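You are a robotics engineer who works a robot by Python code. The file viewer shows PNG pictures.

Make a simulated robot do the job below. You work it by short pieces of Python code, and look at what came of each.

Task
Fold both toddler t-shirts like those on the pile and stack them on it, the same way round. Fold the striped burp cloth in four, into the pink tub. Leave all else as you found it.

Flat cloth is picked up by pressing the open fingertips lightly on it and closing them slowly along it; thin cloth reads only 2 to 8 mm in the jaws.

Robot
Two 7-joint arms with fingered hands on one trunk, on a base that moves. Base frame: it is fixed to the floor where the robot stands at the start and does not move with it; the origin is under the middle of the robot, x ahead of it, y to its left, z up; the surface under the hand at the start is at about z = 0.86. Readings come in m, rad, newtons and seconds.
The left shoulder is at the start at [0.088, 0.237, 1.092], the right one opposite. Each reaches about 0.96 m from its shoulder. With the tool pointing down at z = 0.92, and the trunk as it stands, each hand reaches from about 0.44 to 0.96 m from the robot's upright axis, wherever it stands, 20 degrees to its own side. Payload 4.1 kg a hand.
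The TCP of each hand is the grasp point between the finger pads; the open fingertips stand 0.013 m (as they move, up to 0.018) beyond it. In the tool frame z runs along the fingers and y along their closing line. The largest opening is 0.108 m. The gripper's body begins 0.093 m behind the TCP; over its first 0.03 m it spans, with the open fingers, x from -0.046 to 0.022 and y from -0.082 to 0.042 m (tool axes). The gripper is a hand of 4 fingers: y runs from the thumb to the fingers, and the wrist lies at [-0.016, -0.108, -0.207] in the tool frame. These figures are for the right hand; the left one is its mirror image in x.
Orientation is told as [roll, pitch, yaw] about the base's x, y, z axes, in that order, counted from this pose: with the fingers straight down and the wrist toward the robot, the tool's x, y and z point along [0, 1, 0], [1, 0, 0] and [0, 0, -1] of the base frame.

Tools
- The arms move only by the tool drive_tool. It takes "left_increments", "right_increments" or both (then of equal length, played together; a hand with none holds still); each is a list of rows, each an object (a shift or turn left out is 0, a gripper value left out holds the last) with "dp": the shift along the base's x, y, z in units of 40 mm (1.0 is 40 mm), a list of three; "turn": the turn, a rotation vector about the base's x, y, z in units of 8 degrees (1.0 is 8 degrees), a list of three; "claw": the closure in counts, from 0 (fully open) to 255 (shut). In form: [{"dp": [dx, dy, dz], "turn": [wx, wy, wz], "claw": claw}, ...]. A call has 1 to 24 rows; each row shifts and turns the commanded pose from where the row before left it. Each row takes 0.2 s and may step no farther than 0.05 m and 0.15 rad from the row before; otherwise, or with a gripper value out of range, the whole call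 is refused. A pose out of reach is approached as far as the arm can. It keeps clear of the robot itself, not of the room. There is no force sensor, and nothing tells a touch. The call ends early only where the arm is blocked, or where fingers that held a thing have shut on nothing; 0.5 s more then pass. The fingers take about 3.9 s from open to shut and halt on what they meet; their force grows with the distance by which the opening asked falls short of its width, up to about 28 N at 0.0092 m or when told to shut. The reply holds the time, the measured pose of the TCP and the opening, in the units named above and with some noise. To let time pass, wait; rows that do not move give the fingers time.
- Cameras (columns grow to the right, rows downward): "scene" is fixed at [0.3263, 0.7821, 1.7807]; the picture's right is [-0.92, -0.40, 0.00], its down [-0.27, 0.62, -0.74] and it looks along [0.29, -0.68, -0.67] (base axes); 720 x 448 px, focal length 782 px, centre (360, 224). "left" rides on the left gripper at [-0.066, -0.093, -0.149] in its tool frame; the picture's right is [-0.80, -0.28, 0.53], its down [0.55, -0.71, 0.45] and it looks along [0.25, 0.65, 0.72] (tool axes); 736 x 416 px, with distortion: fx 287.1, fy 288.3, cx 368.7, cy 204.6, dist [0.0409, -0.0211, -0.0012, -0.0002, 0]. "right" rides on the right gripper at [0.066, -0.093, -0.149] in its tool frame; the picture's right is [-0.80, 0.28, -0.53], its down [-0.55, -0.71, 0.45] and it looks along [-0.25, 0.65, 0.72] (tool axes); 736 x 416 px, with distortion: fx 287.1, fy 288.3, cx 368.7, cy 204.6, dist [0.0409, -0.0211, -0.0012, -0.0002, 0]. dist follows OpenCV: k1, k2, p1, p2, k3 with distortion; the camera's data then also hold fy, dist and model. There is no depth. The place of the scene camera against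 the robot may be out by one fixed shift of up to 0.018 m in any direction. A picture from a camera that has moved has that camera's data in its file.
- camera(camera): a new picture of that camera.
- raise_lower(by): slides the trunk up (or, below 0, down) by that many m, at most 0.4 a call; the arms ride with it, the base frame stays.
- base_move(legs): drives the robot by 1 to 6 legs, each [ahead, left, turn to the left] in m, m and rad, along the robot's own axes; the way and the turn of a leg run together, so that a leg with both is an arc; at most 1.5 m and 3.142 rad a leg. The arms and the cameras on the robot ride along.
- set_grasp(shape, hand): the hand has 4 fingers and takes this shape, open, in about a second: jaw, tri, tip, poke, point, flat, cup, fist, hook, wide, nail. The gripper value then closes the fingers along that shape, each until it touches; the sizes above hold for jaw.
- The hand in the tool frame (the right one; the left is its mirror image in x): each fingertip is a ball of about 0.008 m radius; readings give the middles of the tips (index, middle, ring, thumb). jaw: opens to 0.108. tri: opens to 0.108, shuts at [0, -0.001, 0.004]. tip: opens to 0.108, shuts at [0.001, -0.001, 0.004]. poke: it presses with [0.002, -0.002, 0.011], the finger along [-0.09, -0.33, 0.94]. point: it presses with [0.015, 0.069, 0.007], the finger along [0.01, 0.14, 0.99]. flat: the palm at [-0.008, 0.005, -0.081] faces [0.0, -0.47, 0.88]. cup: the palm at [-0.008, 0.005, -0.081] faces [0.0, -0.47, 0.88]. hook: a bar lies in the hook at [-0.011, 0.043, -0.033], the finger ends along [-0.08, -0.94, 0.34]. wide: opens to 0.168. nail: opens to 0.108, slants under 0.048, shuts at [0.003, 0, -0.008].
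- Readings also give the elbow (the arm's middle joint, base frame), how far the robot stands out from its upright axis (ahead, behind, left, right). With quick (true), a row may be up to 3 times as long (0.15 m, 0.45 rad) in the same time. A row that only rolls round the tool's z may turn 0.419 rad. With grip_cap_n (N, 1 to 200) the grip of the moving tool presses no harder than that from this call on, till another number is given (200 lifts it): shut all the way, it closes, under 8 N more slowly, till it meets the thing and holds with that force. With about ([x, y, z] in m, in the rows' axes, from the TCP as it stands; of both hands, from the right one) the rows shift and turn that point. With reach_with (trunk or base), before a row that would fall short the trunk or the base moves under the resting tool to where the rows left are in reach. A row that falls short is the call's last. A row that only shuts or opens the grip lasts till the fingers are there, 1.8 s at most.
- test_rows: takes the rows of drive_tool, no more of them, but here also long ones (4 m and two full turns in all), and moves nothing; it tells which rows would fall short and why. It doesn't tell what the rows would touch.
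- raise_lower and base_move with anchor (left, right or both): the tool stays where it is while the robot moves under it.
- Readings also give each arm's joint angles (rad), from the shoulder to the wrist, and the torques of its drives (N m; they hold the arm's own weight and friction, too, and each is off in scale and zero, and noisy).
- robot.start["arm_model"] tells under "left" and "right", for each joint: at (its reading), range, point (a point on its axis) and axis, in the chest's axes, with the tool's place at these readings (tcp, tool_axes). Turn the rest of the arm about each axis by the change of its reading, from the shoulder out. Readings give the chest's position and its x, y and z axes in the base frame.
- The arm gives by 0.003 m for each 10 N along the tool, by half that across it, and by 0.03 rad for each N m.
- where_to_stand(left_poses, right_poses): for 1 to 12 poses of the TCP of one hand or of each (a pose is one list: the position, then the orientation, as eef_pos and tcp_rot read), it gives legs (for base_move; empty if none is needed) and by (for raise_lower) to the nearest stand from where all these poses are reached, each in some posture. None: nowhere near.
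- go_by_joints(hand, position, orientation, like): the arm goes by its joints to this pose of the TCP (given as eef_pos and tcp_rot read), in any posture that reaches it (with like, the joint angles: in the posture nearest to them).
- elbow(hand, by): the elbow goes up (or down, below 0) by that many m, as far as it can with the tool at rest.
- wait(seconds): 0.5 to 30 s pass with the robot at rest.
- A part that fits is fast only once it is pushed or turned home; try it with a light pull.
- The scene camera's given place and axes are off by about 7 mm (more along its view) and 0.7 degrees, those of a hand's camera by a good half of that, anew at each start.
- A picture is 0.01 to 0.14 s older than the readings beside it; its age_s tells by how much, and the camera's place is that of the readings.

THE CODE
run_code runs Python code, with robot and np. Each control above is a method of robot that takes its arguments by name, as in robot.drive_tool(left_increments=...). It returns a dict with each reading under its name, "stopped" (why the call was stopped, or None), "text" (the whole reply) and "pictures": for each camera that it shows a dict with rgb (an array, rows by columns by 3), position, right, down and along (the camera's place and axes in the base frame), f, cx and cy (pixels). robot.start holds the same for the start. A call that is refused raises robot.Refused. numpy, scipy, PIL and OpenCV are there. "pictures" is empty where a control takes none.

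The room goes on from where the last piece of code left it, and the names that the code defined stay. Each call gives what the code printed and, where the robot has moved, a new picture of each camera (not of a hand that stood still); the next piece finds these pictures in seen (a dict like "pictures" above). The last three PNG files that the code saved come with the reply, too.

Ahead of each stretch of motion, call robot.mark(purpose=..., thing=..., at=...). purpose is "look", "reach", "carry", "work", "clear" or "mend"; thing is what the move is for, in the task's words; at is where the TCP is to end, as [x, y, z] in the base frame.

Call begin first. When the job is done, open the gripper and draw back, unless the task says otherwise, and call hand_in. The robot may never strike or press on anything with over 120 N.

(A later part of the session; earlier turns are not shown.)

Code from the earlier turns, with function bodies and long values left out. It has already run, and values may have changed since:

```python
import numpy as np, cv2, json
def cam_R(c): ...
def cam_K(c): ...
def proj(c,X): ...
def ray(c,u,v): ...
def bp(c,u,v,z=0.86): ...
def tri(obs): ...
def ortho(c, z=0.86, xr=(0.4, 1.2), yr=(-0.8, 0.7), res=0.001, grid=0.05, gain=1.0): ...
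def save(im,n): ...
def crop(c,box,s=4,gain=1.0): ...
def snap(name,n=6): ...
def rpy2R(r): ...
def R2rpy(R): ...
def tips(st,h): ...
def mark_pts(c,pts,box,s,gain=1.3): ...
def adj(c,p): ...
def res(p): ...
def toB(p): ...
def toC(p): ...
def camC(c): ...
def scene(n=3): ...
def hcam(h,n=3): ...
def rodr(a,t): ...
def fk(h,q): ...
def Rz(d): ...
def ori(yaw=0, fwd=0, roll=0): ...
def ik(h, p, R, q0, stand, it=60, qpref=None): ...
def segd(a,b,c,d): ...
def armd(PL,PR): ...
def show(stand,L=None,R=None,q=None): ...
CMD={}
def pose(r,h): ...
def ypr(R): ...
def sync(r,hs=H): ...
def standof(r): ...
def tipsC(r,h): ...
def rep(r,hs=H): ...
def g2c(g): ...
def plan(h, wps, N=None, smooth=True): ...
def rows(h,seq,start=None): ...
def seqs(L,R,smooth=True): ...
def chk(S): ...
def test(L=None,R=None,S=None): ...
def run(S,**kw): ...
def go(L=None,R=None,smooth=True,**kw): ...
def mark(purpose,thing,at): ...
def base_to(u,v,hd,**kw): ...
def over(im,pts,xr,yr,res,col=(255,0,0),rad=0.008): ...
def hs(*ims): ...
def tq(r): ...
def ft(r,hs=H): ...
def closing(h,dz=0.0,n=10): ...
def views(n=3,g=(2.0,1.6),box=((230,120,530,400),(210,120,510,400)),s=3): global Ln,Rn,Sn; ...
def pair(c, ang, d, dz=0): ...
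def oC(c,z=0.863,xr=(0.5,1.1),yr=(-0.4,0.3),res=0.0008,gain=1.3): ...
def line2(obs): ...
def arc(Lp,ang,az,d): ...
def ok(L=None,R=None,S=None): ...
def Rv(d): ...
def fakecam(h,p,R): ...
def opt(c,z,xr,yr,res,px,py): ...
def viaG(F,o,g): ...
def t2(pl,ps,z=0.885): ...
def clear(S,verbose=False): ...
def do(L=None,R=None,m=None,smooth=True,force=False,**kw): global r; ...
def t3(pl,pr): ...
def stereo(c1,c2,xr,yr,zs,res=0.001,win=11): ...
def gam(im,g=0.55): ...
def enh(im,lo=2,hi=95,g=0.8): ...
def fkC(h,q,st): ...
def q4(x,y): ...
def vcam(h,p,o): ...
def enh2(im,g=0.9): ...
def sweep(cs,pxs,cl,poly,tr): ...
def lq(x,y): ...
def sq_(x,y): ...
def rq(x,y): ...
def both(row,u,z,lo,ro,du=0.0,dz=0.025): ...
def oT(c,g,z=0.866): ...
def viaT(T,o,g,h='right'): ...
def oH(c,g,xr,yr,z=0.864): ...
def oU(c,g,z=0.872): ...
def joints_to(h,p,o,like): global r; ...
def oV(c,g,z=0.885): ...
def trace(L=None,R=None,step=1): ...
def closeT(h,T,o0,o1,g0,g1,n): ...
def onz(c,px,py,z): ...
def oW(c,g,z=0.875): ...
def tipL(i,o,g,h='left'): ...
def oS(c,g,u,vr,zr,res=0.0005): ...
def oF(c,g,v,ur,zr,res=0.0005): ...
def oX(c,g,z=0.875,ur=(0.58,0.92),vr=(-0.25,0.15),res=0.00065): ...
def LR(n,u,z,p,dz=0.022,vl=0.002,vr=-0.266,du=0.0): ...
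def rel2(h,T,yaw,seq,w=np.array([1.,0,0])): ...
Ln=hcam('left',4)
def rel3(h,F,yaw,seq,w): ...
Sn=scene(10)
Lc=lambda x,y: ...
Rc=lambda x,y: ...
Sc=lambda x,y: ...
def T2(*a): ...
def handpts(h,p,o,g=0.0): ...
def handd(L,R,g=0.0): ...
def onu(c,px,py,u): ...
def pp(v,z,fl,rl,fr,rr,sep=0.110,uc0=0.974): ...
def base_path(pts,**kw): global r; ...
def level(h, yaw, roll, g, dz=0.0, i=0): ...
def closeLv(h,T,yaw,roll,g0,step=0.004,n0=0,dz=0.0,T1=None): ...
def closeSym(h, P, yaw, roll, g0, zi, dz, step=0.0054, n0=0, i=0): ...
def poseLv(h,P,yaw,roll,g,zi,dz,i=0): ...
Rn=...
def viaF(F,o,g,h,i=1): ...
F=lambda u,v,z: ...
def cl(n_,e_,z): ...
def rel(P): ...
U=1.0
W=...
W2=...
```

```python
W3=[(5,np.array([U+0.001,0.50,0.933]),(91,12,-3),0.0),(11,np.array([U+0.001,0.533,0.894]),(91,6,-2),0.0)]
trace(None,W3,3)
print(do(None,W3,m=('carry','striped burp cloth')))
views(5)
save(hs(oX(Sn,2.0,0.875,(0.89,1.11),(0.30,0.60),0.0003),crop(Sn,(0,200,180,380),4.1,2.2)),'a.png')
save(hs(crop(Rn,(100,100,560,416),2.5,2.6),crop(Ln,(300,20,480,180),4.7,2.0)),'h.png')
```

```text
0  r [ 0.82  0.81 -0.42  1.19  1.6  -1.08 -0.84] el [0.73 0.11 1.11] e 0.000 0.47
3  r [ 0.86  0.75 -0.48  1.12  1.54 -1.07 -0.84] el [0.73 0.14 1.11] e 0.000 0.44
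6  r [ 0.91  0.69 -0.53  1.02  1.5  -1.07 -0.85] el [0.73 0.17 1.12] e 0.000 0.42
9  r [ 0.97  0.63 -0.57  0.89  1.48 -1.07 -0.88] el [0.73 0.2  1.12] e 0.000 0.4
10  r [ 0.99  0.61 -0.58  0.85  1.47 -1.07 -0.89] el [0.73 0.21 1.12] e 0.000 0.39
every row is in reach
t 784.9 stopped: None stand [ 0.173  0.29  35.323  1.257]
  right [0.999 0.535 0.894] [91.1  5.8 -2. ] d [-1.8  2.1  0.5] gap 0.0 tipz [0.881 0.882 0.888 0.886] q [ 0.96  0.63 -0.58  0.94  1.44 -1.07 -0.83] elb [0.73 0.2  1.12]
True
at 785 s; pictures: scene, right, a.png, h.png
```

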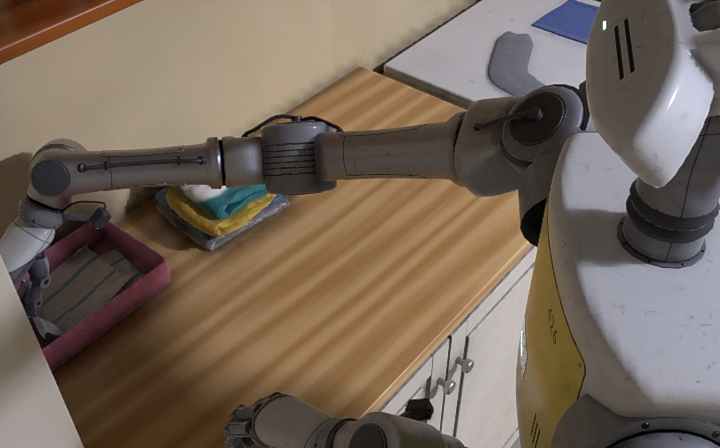

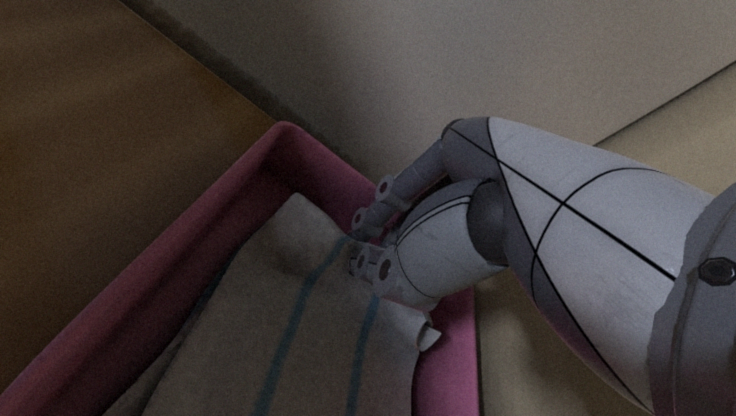

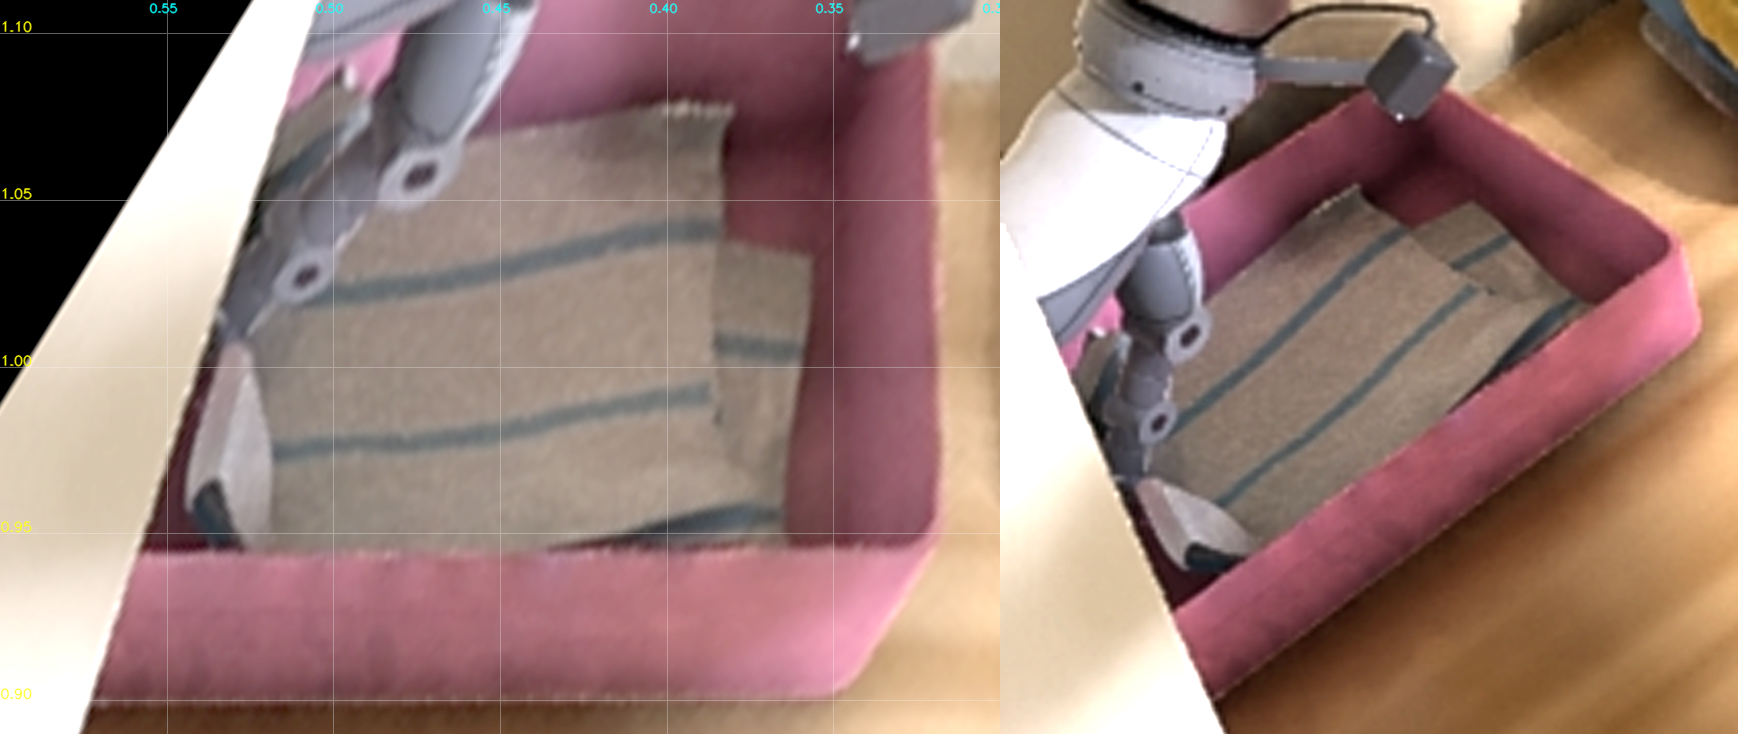

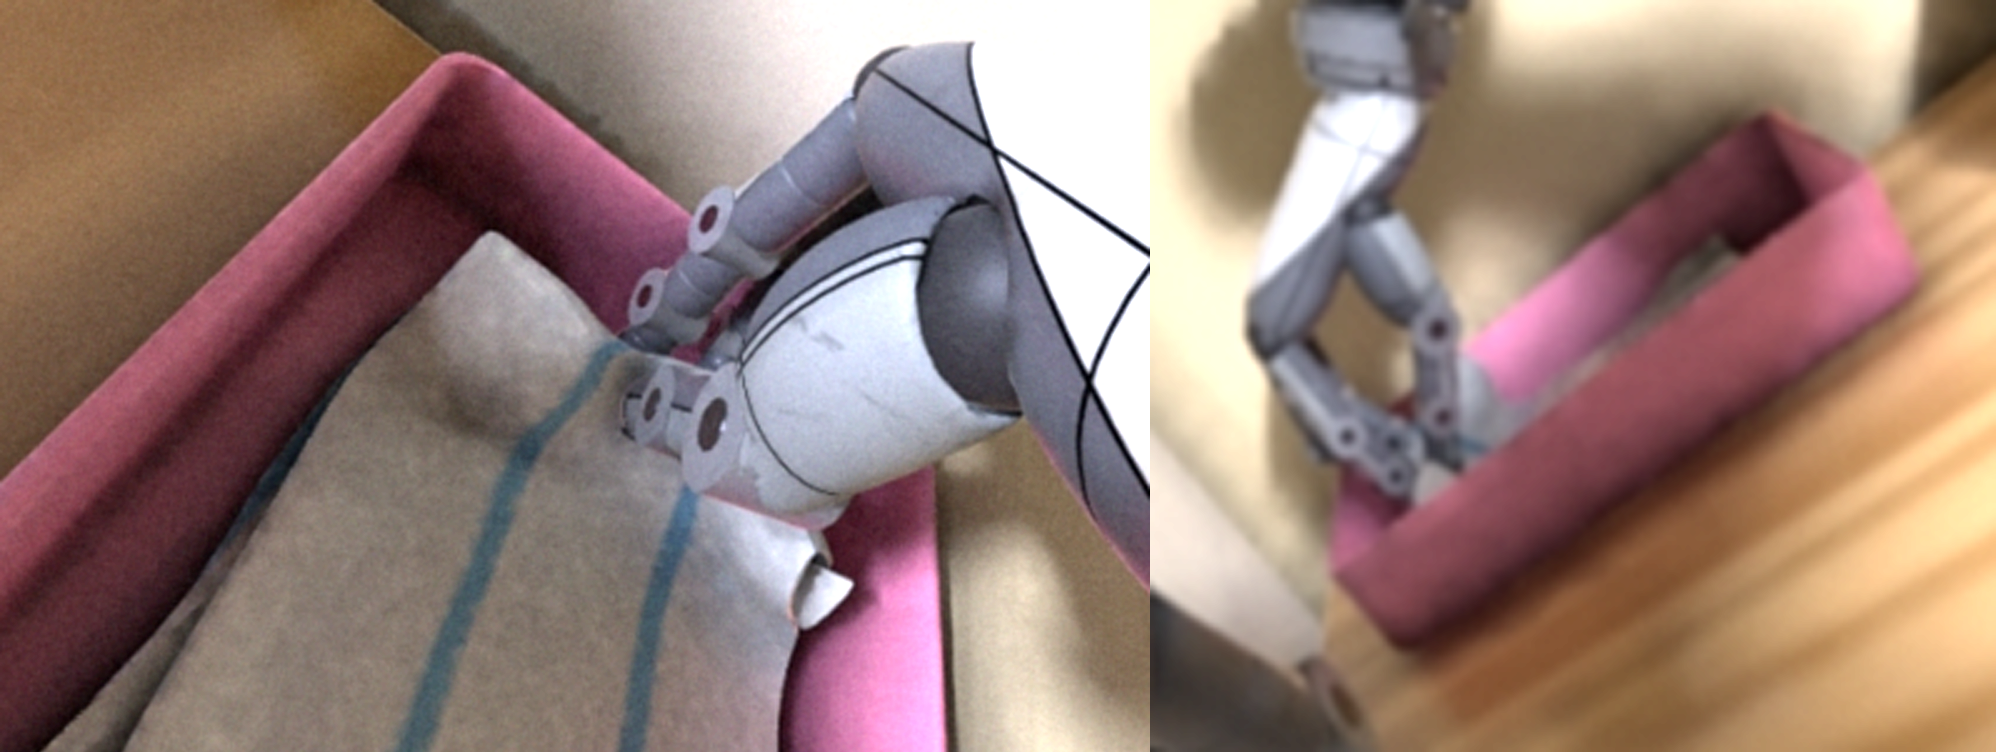

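```python
F=CMD['right'][0]+tipL(1,(91,6,-2),0.003,'right'); print(F)
W=[]
for n,dv,dz,f,g in ((2,0.002,0.0,3,0.010),(4,0.005,0.002,0,0.022),(6,0.008,0.008,0,0.033),(10,0.006,0.045,3,0.04)):
    o=(91,f,-2); W.append((n,viaF(F+[0,dv,dz],o,g,'right'),o,g))
W.append((18,np.array([0.99,0.45,1.02]),(88,10,-3),0.04))
print(do(None,W,m=('clear','striped burp cloth')))
views(5)
save(hs(oX(Sn,2.0,0.875,(0.89,1.11),(0.30,0.60),0.0003),crop(Sn,(0,200,180,380),4.1,2.2)),'a.png')
save(hs(crop(Rn,(100,100,560,416),2.5,2.6),crop(Ln,(300,20,480,180),4.7,2.0)),'h.png')
```

```text
[1.01  0.543 0.891]
t 789.0 stopped: None stand [ 0.173  0.29  35.438  1.257]
  right [0.988 0.452 1.021] [88.  10.3 -3. ] d [-2.   2.   0.9] gap 0.0368 tipz [1.013 1.013 1.02  1.005] q [ 0.82  0.93 -0.44  1.43  1.5  -1.14 -0.55] elb [0.74 0.08 1.14]
True
at 789 s; pictures: scene, right, a.png, h.png
```

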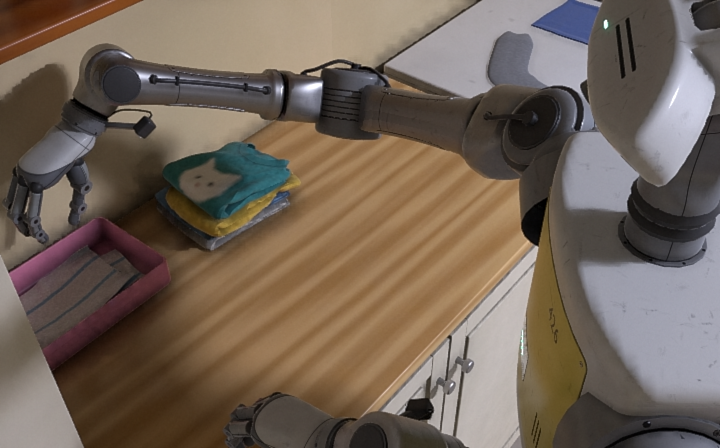

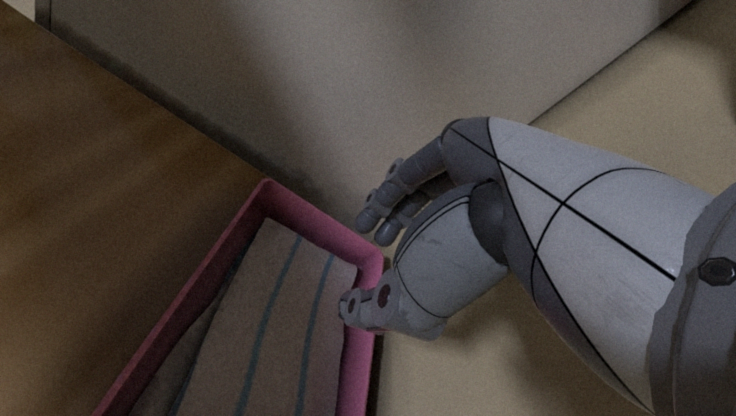

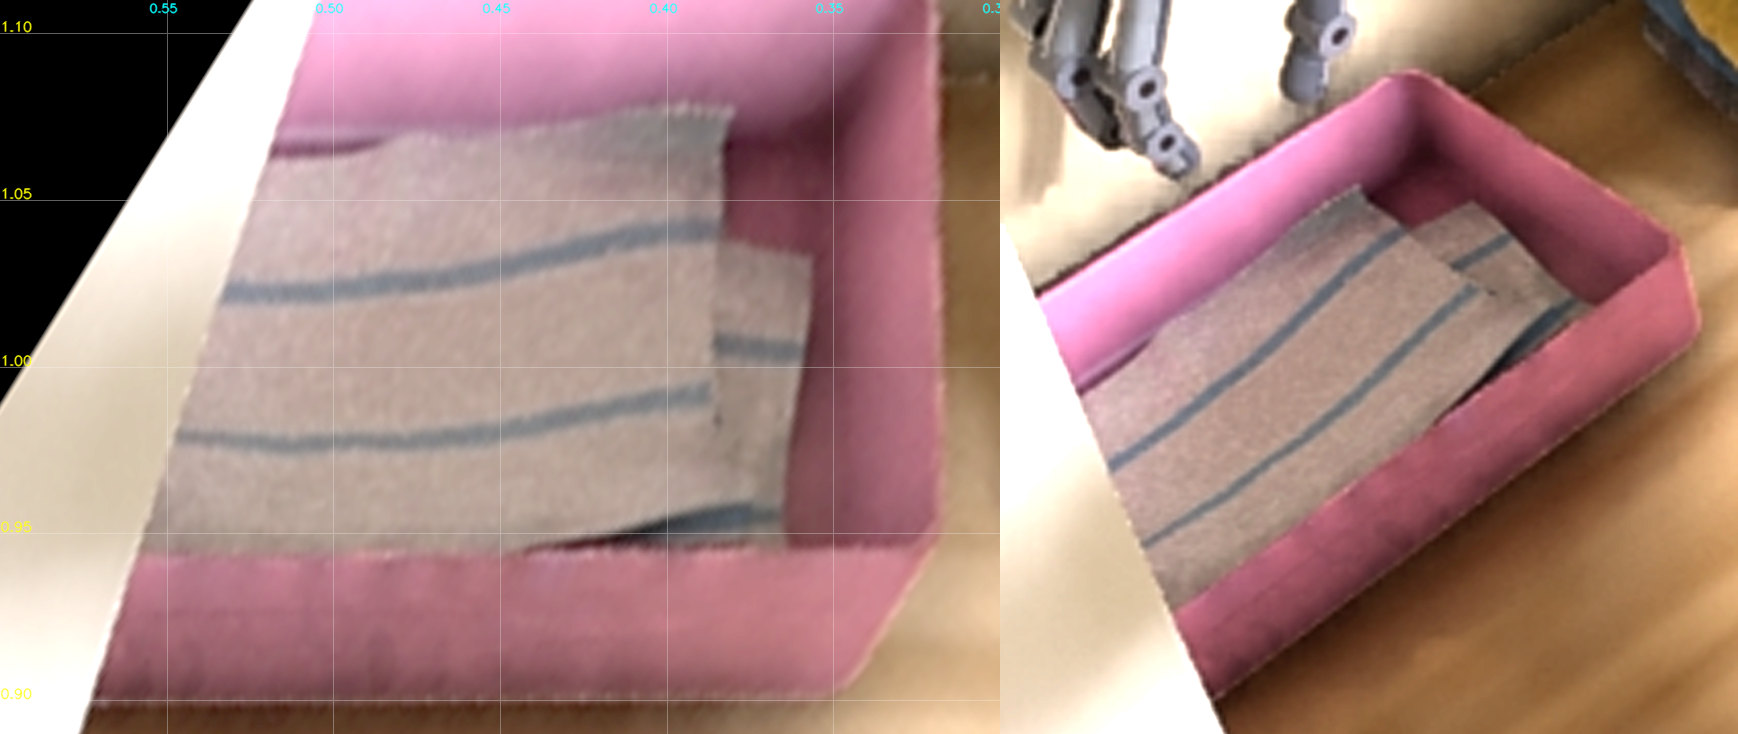

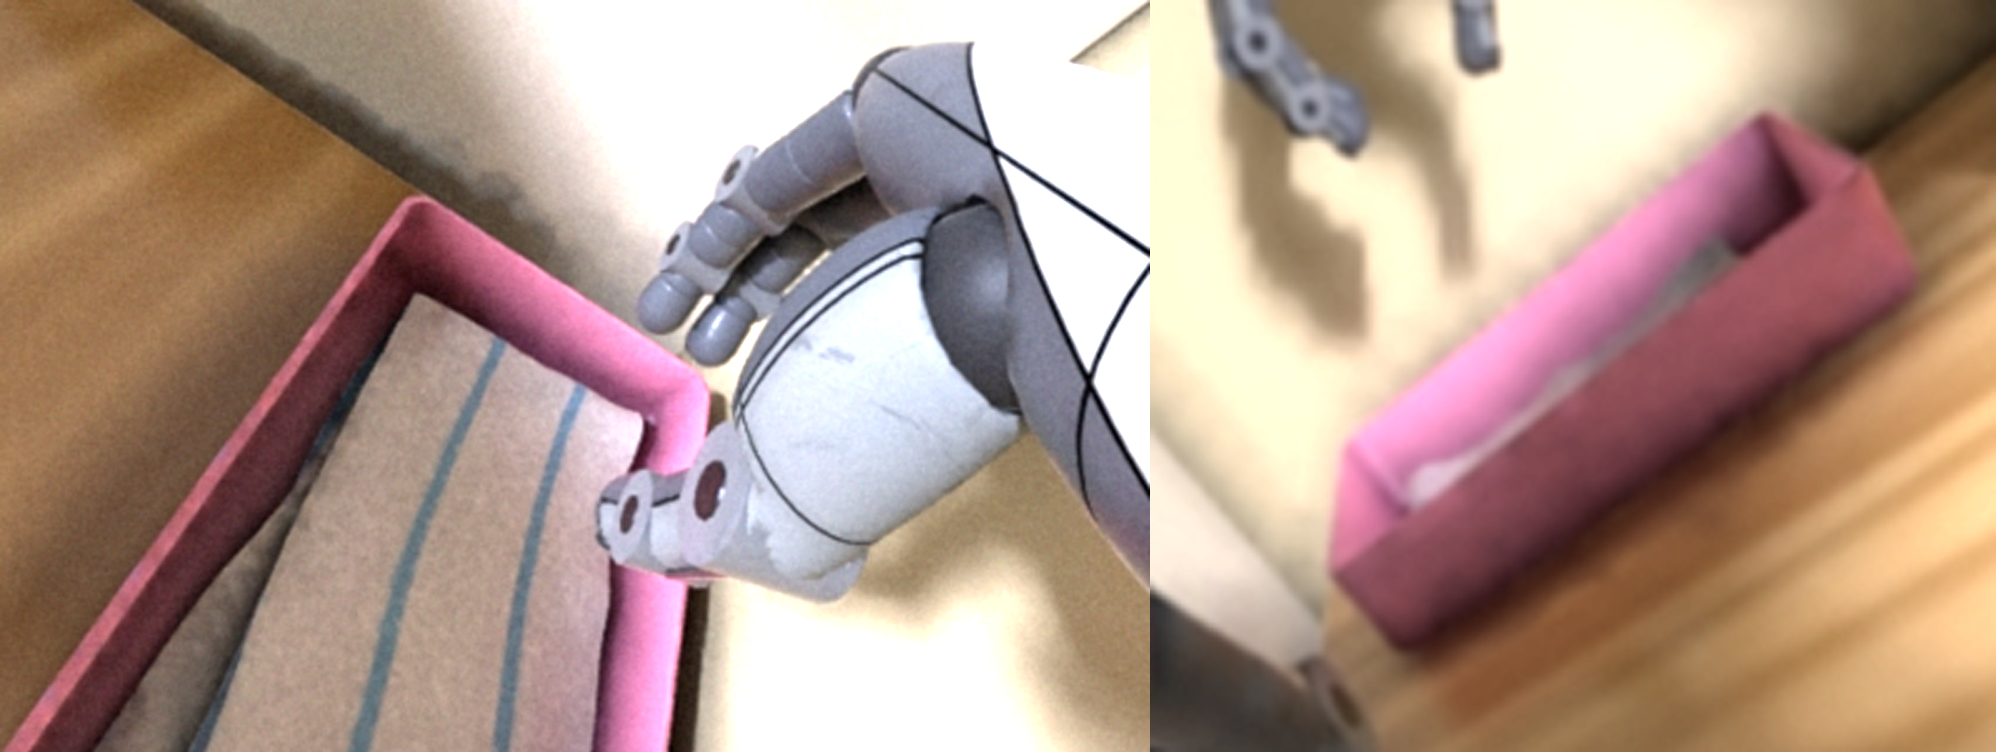

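```python
views(10)
print('c1',tri([(Sn,87,245.4),(Ln,421.3,71)]))
for z in (0.864,0.87): print('c3',onz(Sn,115.6,249.8,z))
save(hs(oX(Sn,2.0,0.872,(0.89,1.11),(0.31,0.60),0.00032),oX(Rn,2.8,0.872,(0.89,1.11),(0.31,0.60),0.00032)),'a.png')
c=crop(Sn,(70,225,160,305),11,2.6); save(gam(c,1.3),'b.png')
```

```text
c1 (array([1.076, 0.382, 0.873]), [array([-0.5,  1. ]), array([ 0.4, -0.9])])
c3 [1.04  0.352 0.864]
c3 [1.034 0.355 0.87 ]
at 789 s; pictures: h.png, a.png, b.png
```

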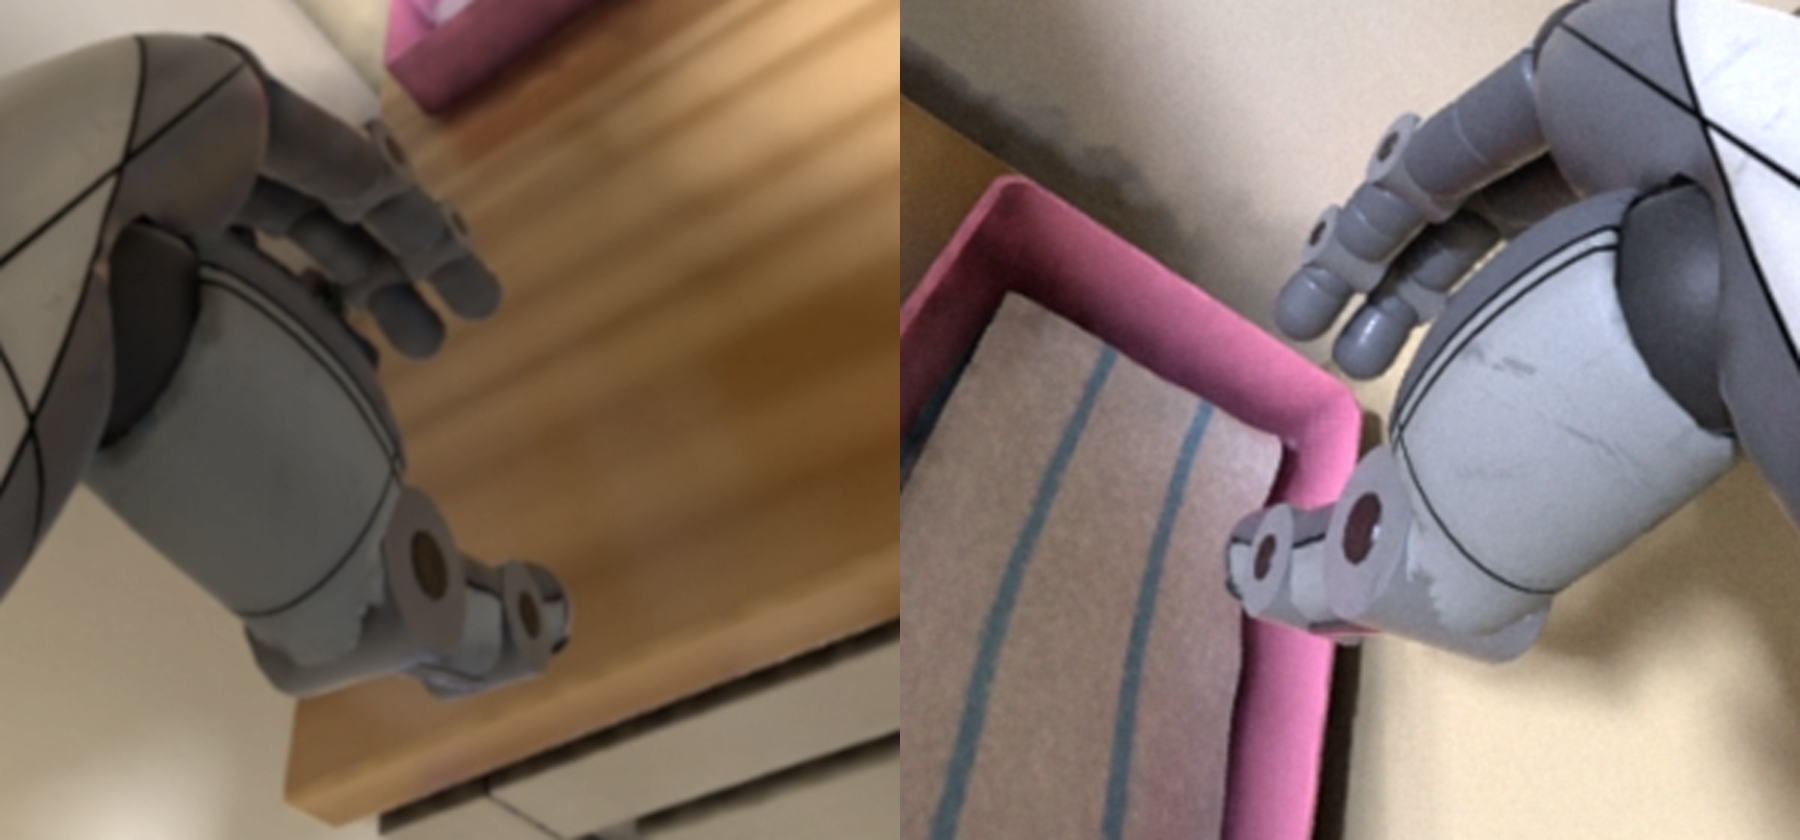

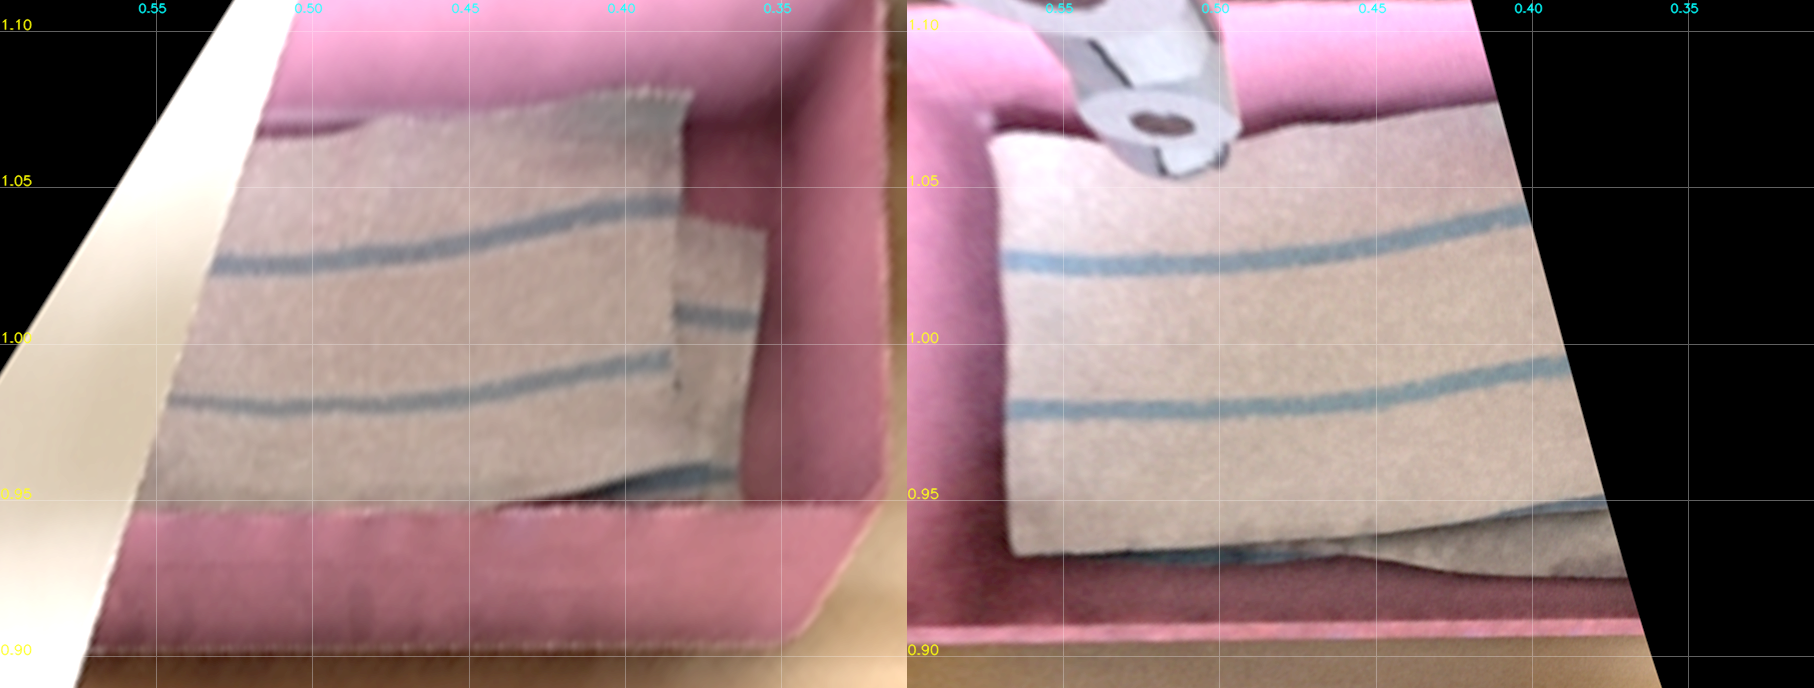

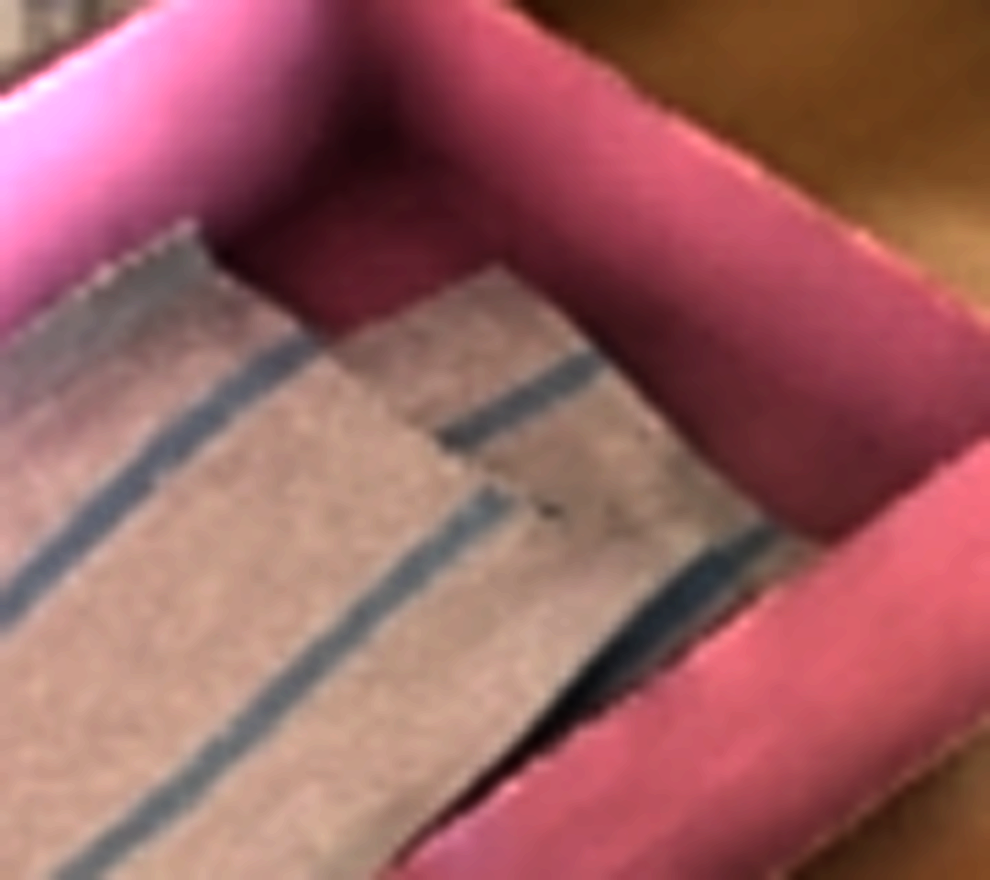

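```python
WR=[(16,np.array([0.75,0.27,1.04]),(62,8,0),0.108)]
WL=[(16,CMD['left'][0]+[0,0,0.0],None,0.108)]
trace(WL,WR,5)
mark('clear','striped burp cloth',WR[-1][1])
print(do(WL,WR))
views(8)
save(crop(Sn,(0,120,330,380),5,1.6),'a.png')
save(crop(Rn,(0,0,736,416),2.5,2.4),'b.png')
save(oX(Sn,1.7,0.95,(0.85,1.12),(-0.02,0.32),0.0004),'h.png')
```

```text
0  l [ 0.41  0.38 -1.27  2.44 -0.28 -1.58  0.93] el [0.17 0.71 0.93] e 0.000 r [ 0.78  0.96 -0.44  1.49  1.49 -1.13 -0.5 ] el [0.73 0.06 1.14] e 0.000 0.47
5  l [ 0.37  0.36 -1.24  2.44 -0.28 -1.58  0.87] el [0.16 0.69 0.92] e 0.000 r [ 0.53  1.15 -0.37  1.92  1.36 -1.02 -0.11] el [ 0.69 -0.04  1.14] e 0.000 0.41
10  l [ 0.33  0.33 -1.21  2.44 -0.29 -1.57  0.83] el [0.15 0.68 0.91] e 0.000 r [ 0.24  1.32 -0.24  2.25  1.2  -0.94  0.23] el [ 0.65 -0.12  1.17] e 0.000 0.36
15  l [ 0.3   0.31 -1.19  2.43 -0.3  -1.57  0.78] el [0.15 0.67 0.91] e 0.000 r [-0.19  1.43  0.05  2.48  1.01 -0.89  0.54] el [ 0.58 -0.18  1.2 ] e 0.017 0.35
every row is in reach
t 793.8 stopped: None stand [ 0.173  0.29  35.323  1.256]
  left [0.516 0.493 0.947] [ 5.4 17.9  0. ] d [-1.2  1.1 -0.1] gap 0.108 tipz [0.952 0.953 0.958 0.919] q [ 0.41  0.4  -1.28  2.46 -0.29 -1.59  0.94] elb [0.17 0.71 0.93]
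  right [0.748 0.272 1.04 ] [62.   8.2 -0.1] d [-1.9  2.   0.2] gap 0.1054 tipz [1.036 1.037 1.04  1.022] q [-0.42  1.83 -0.    2.5   0.69 -0.48  0.96] elb [ 0.6  -0.16  1.34]
True
at 794 s; pictures: scene, right, left, a.png, b.png, h.png
```

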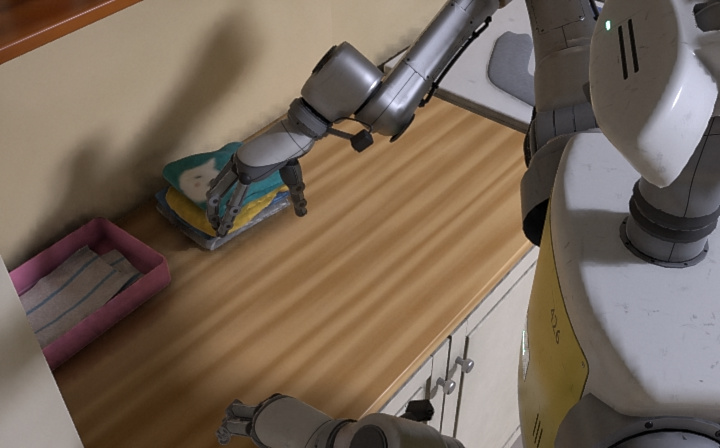

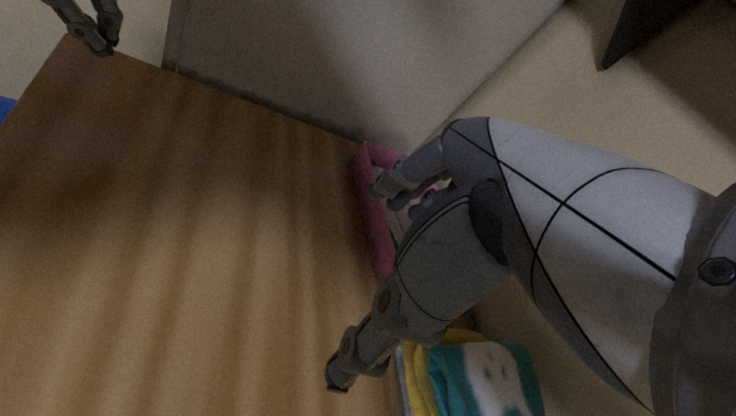

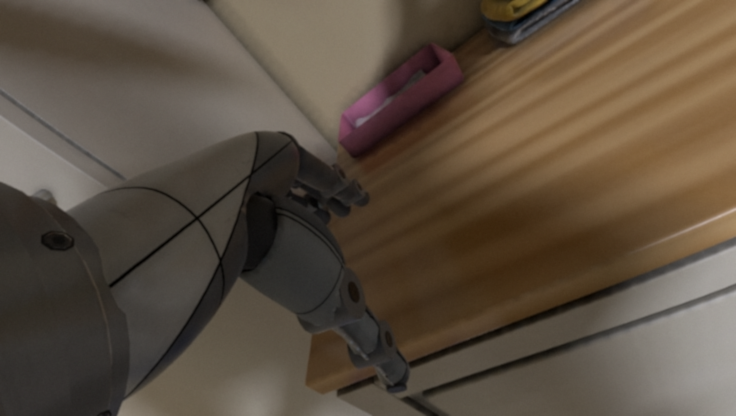

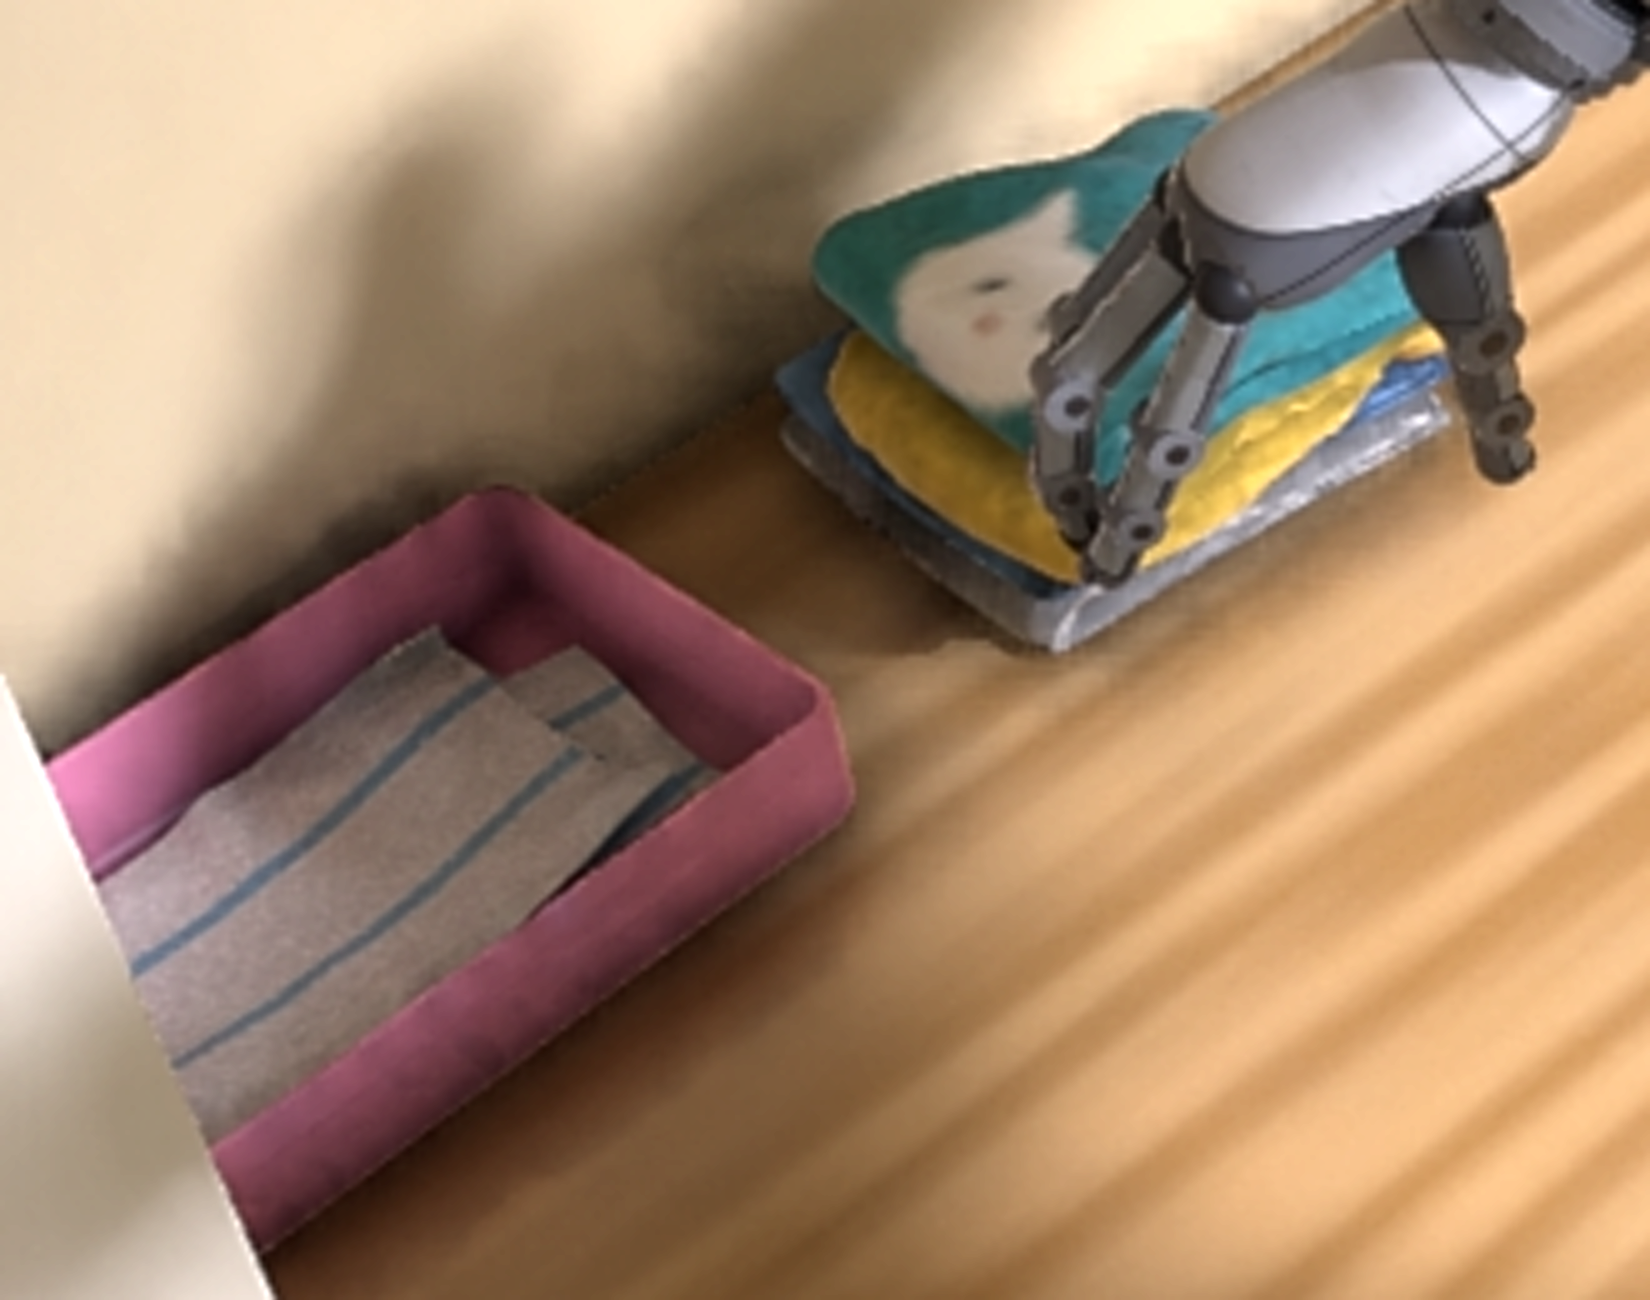

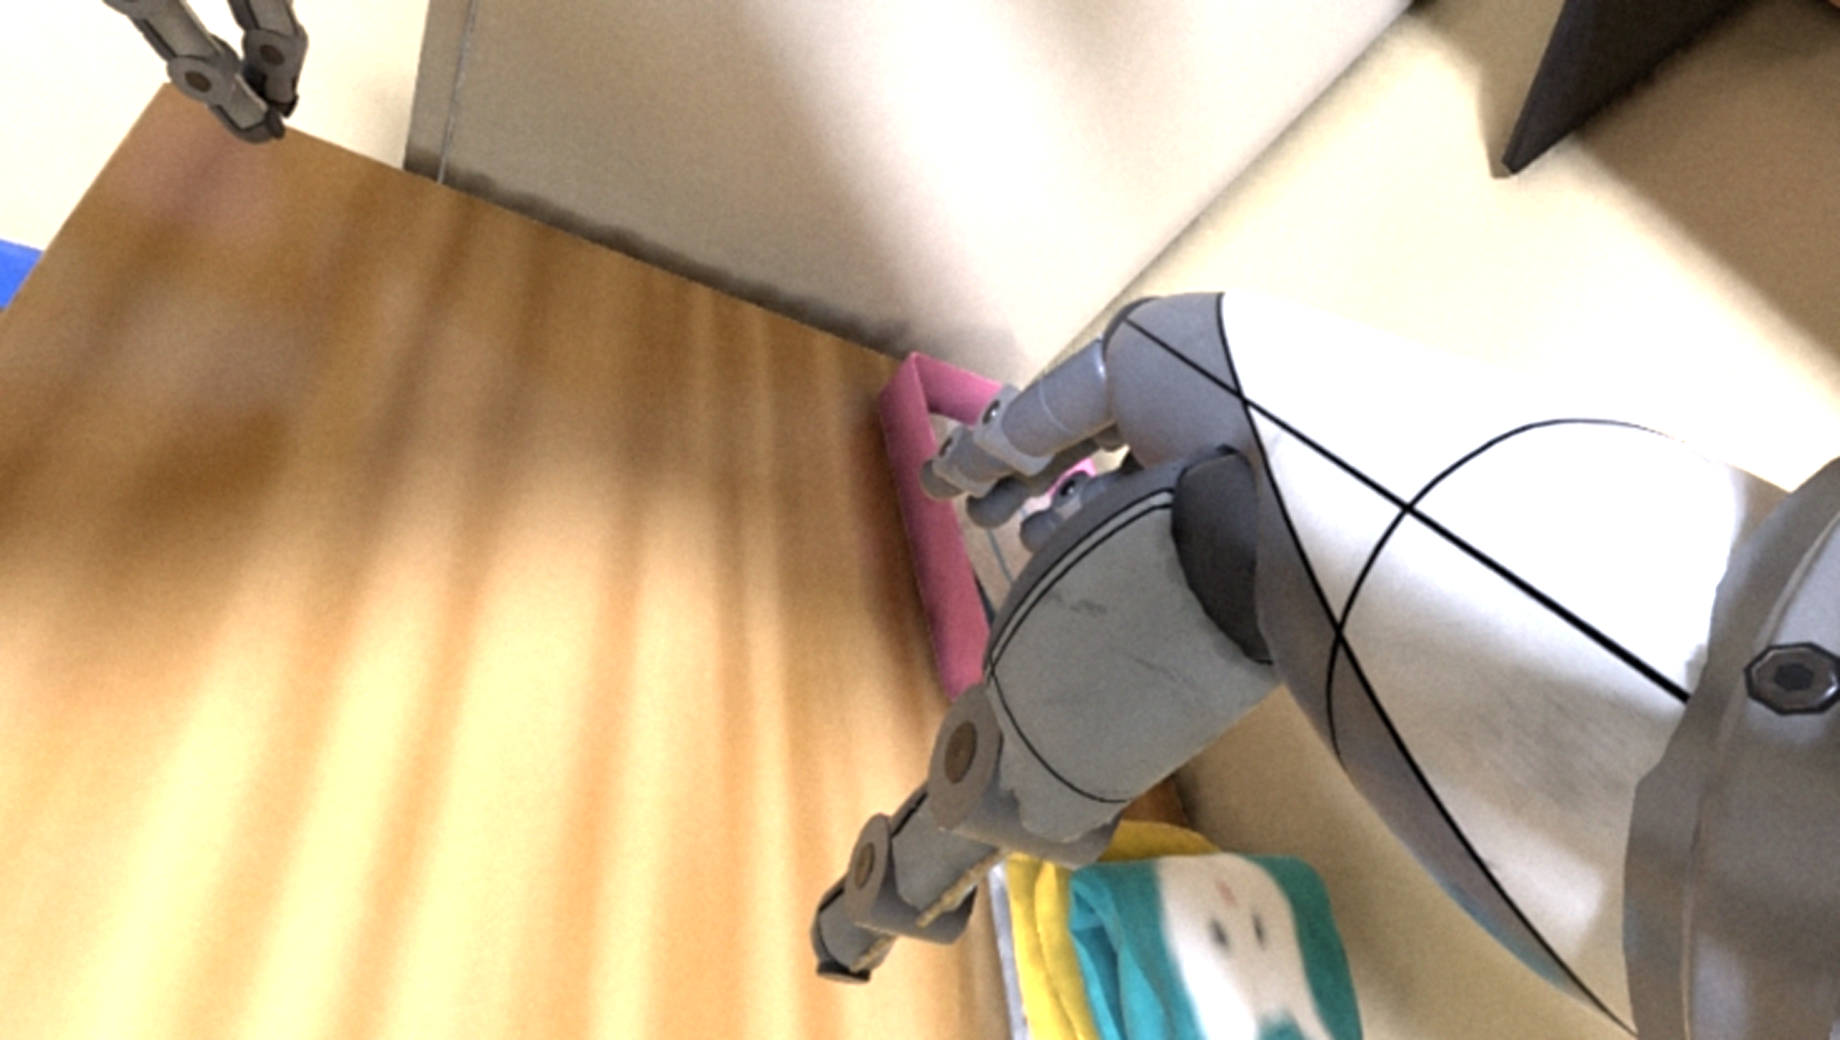

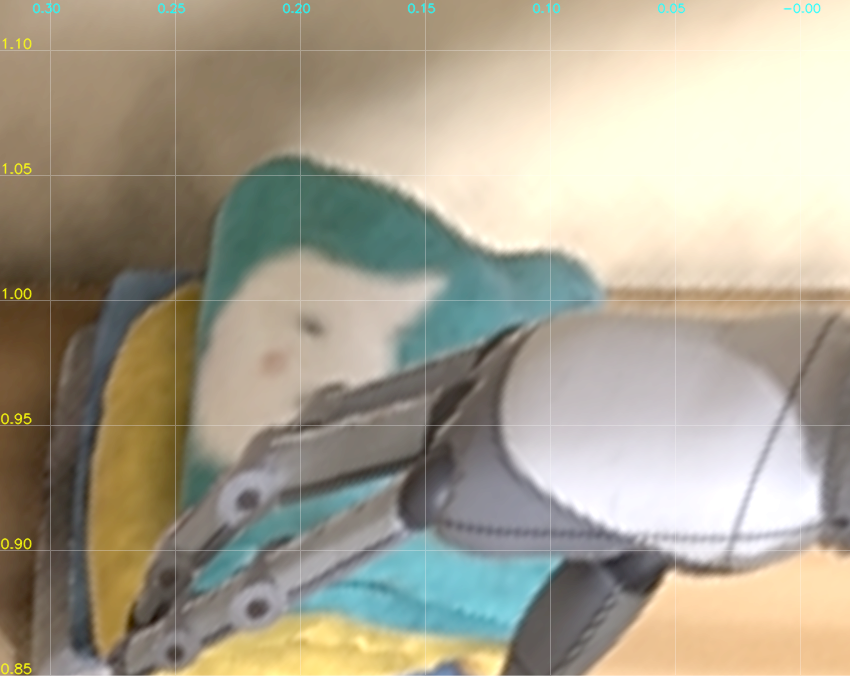

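```python
s0=robot.start['pictures']['scene']['rgb']
save(np.vstack([cv2.resize(np.clip(x*1.4,0,255).astype(np.uint8),None,fx=1.8,fy=1.8) for x in (s0.astype(float),Sn['rgb'].astype(float))]),'a.png')
```

```text
at 794 s; pictures: a.png
```

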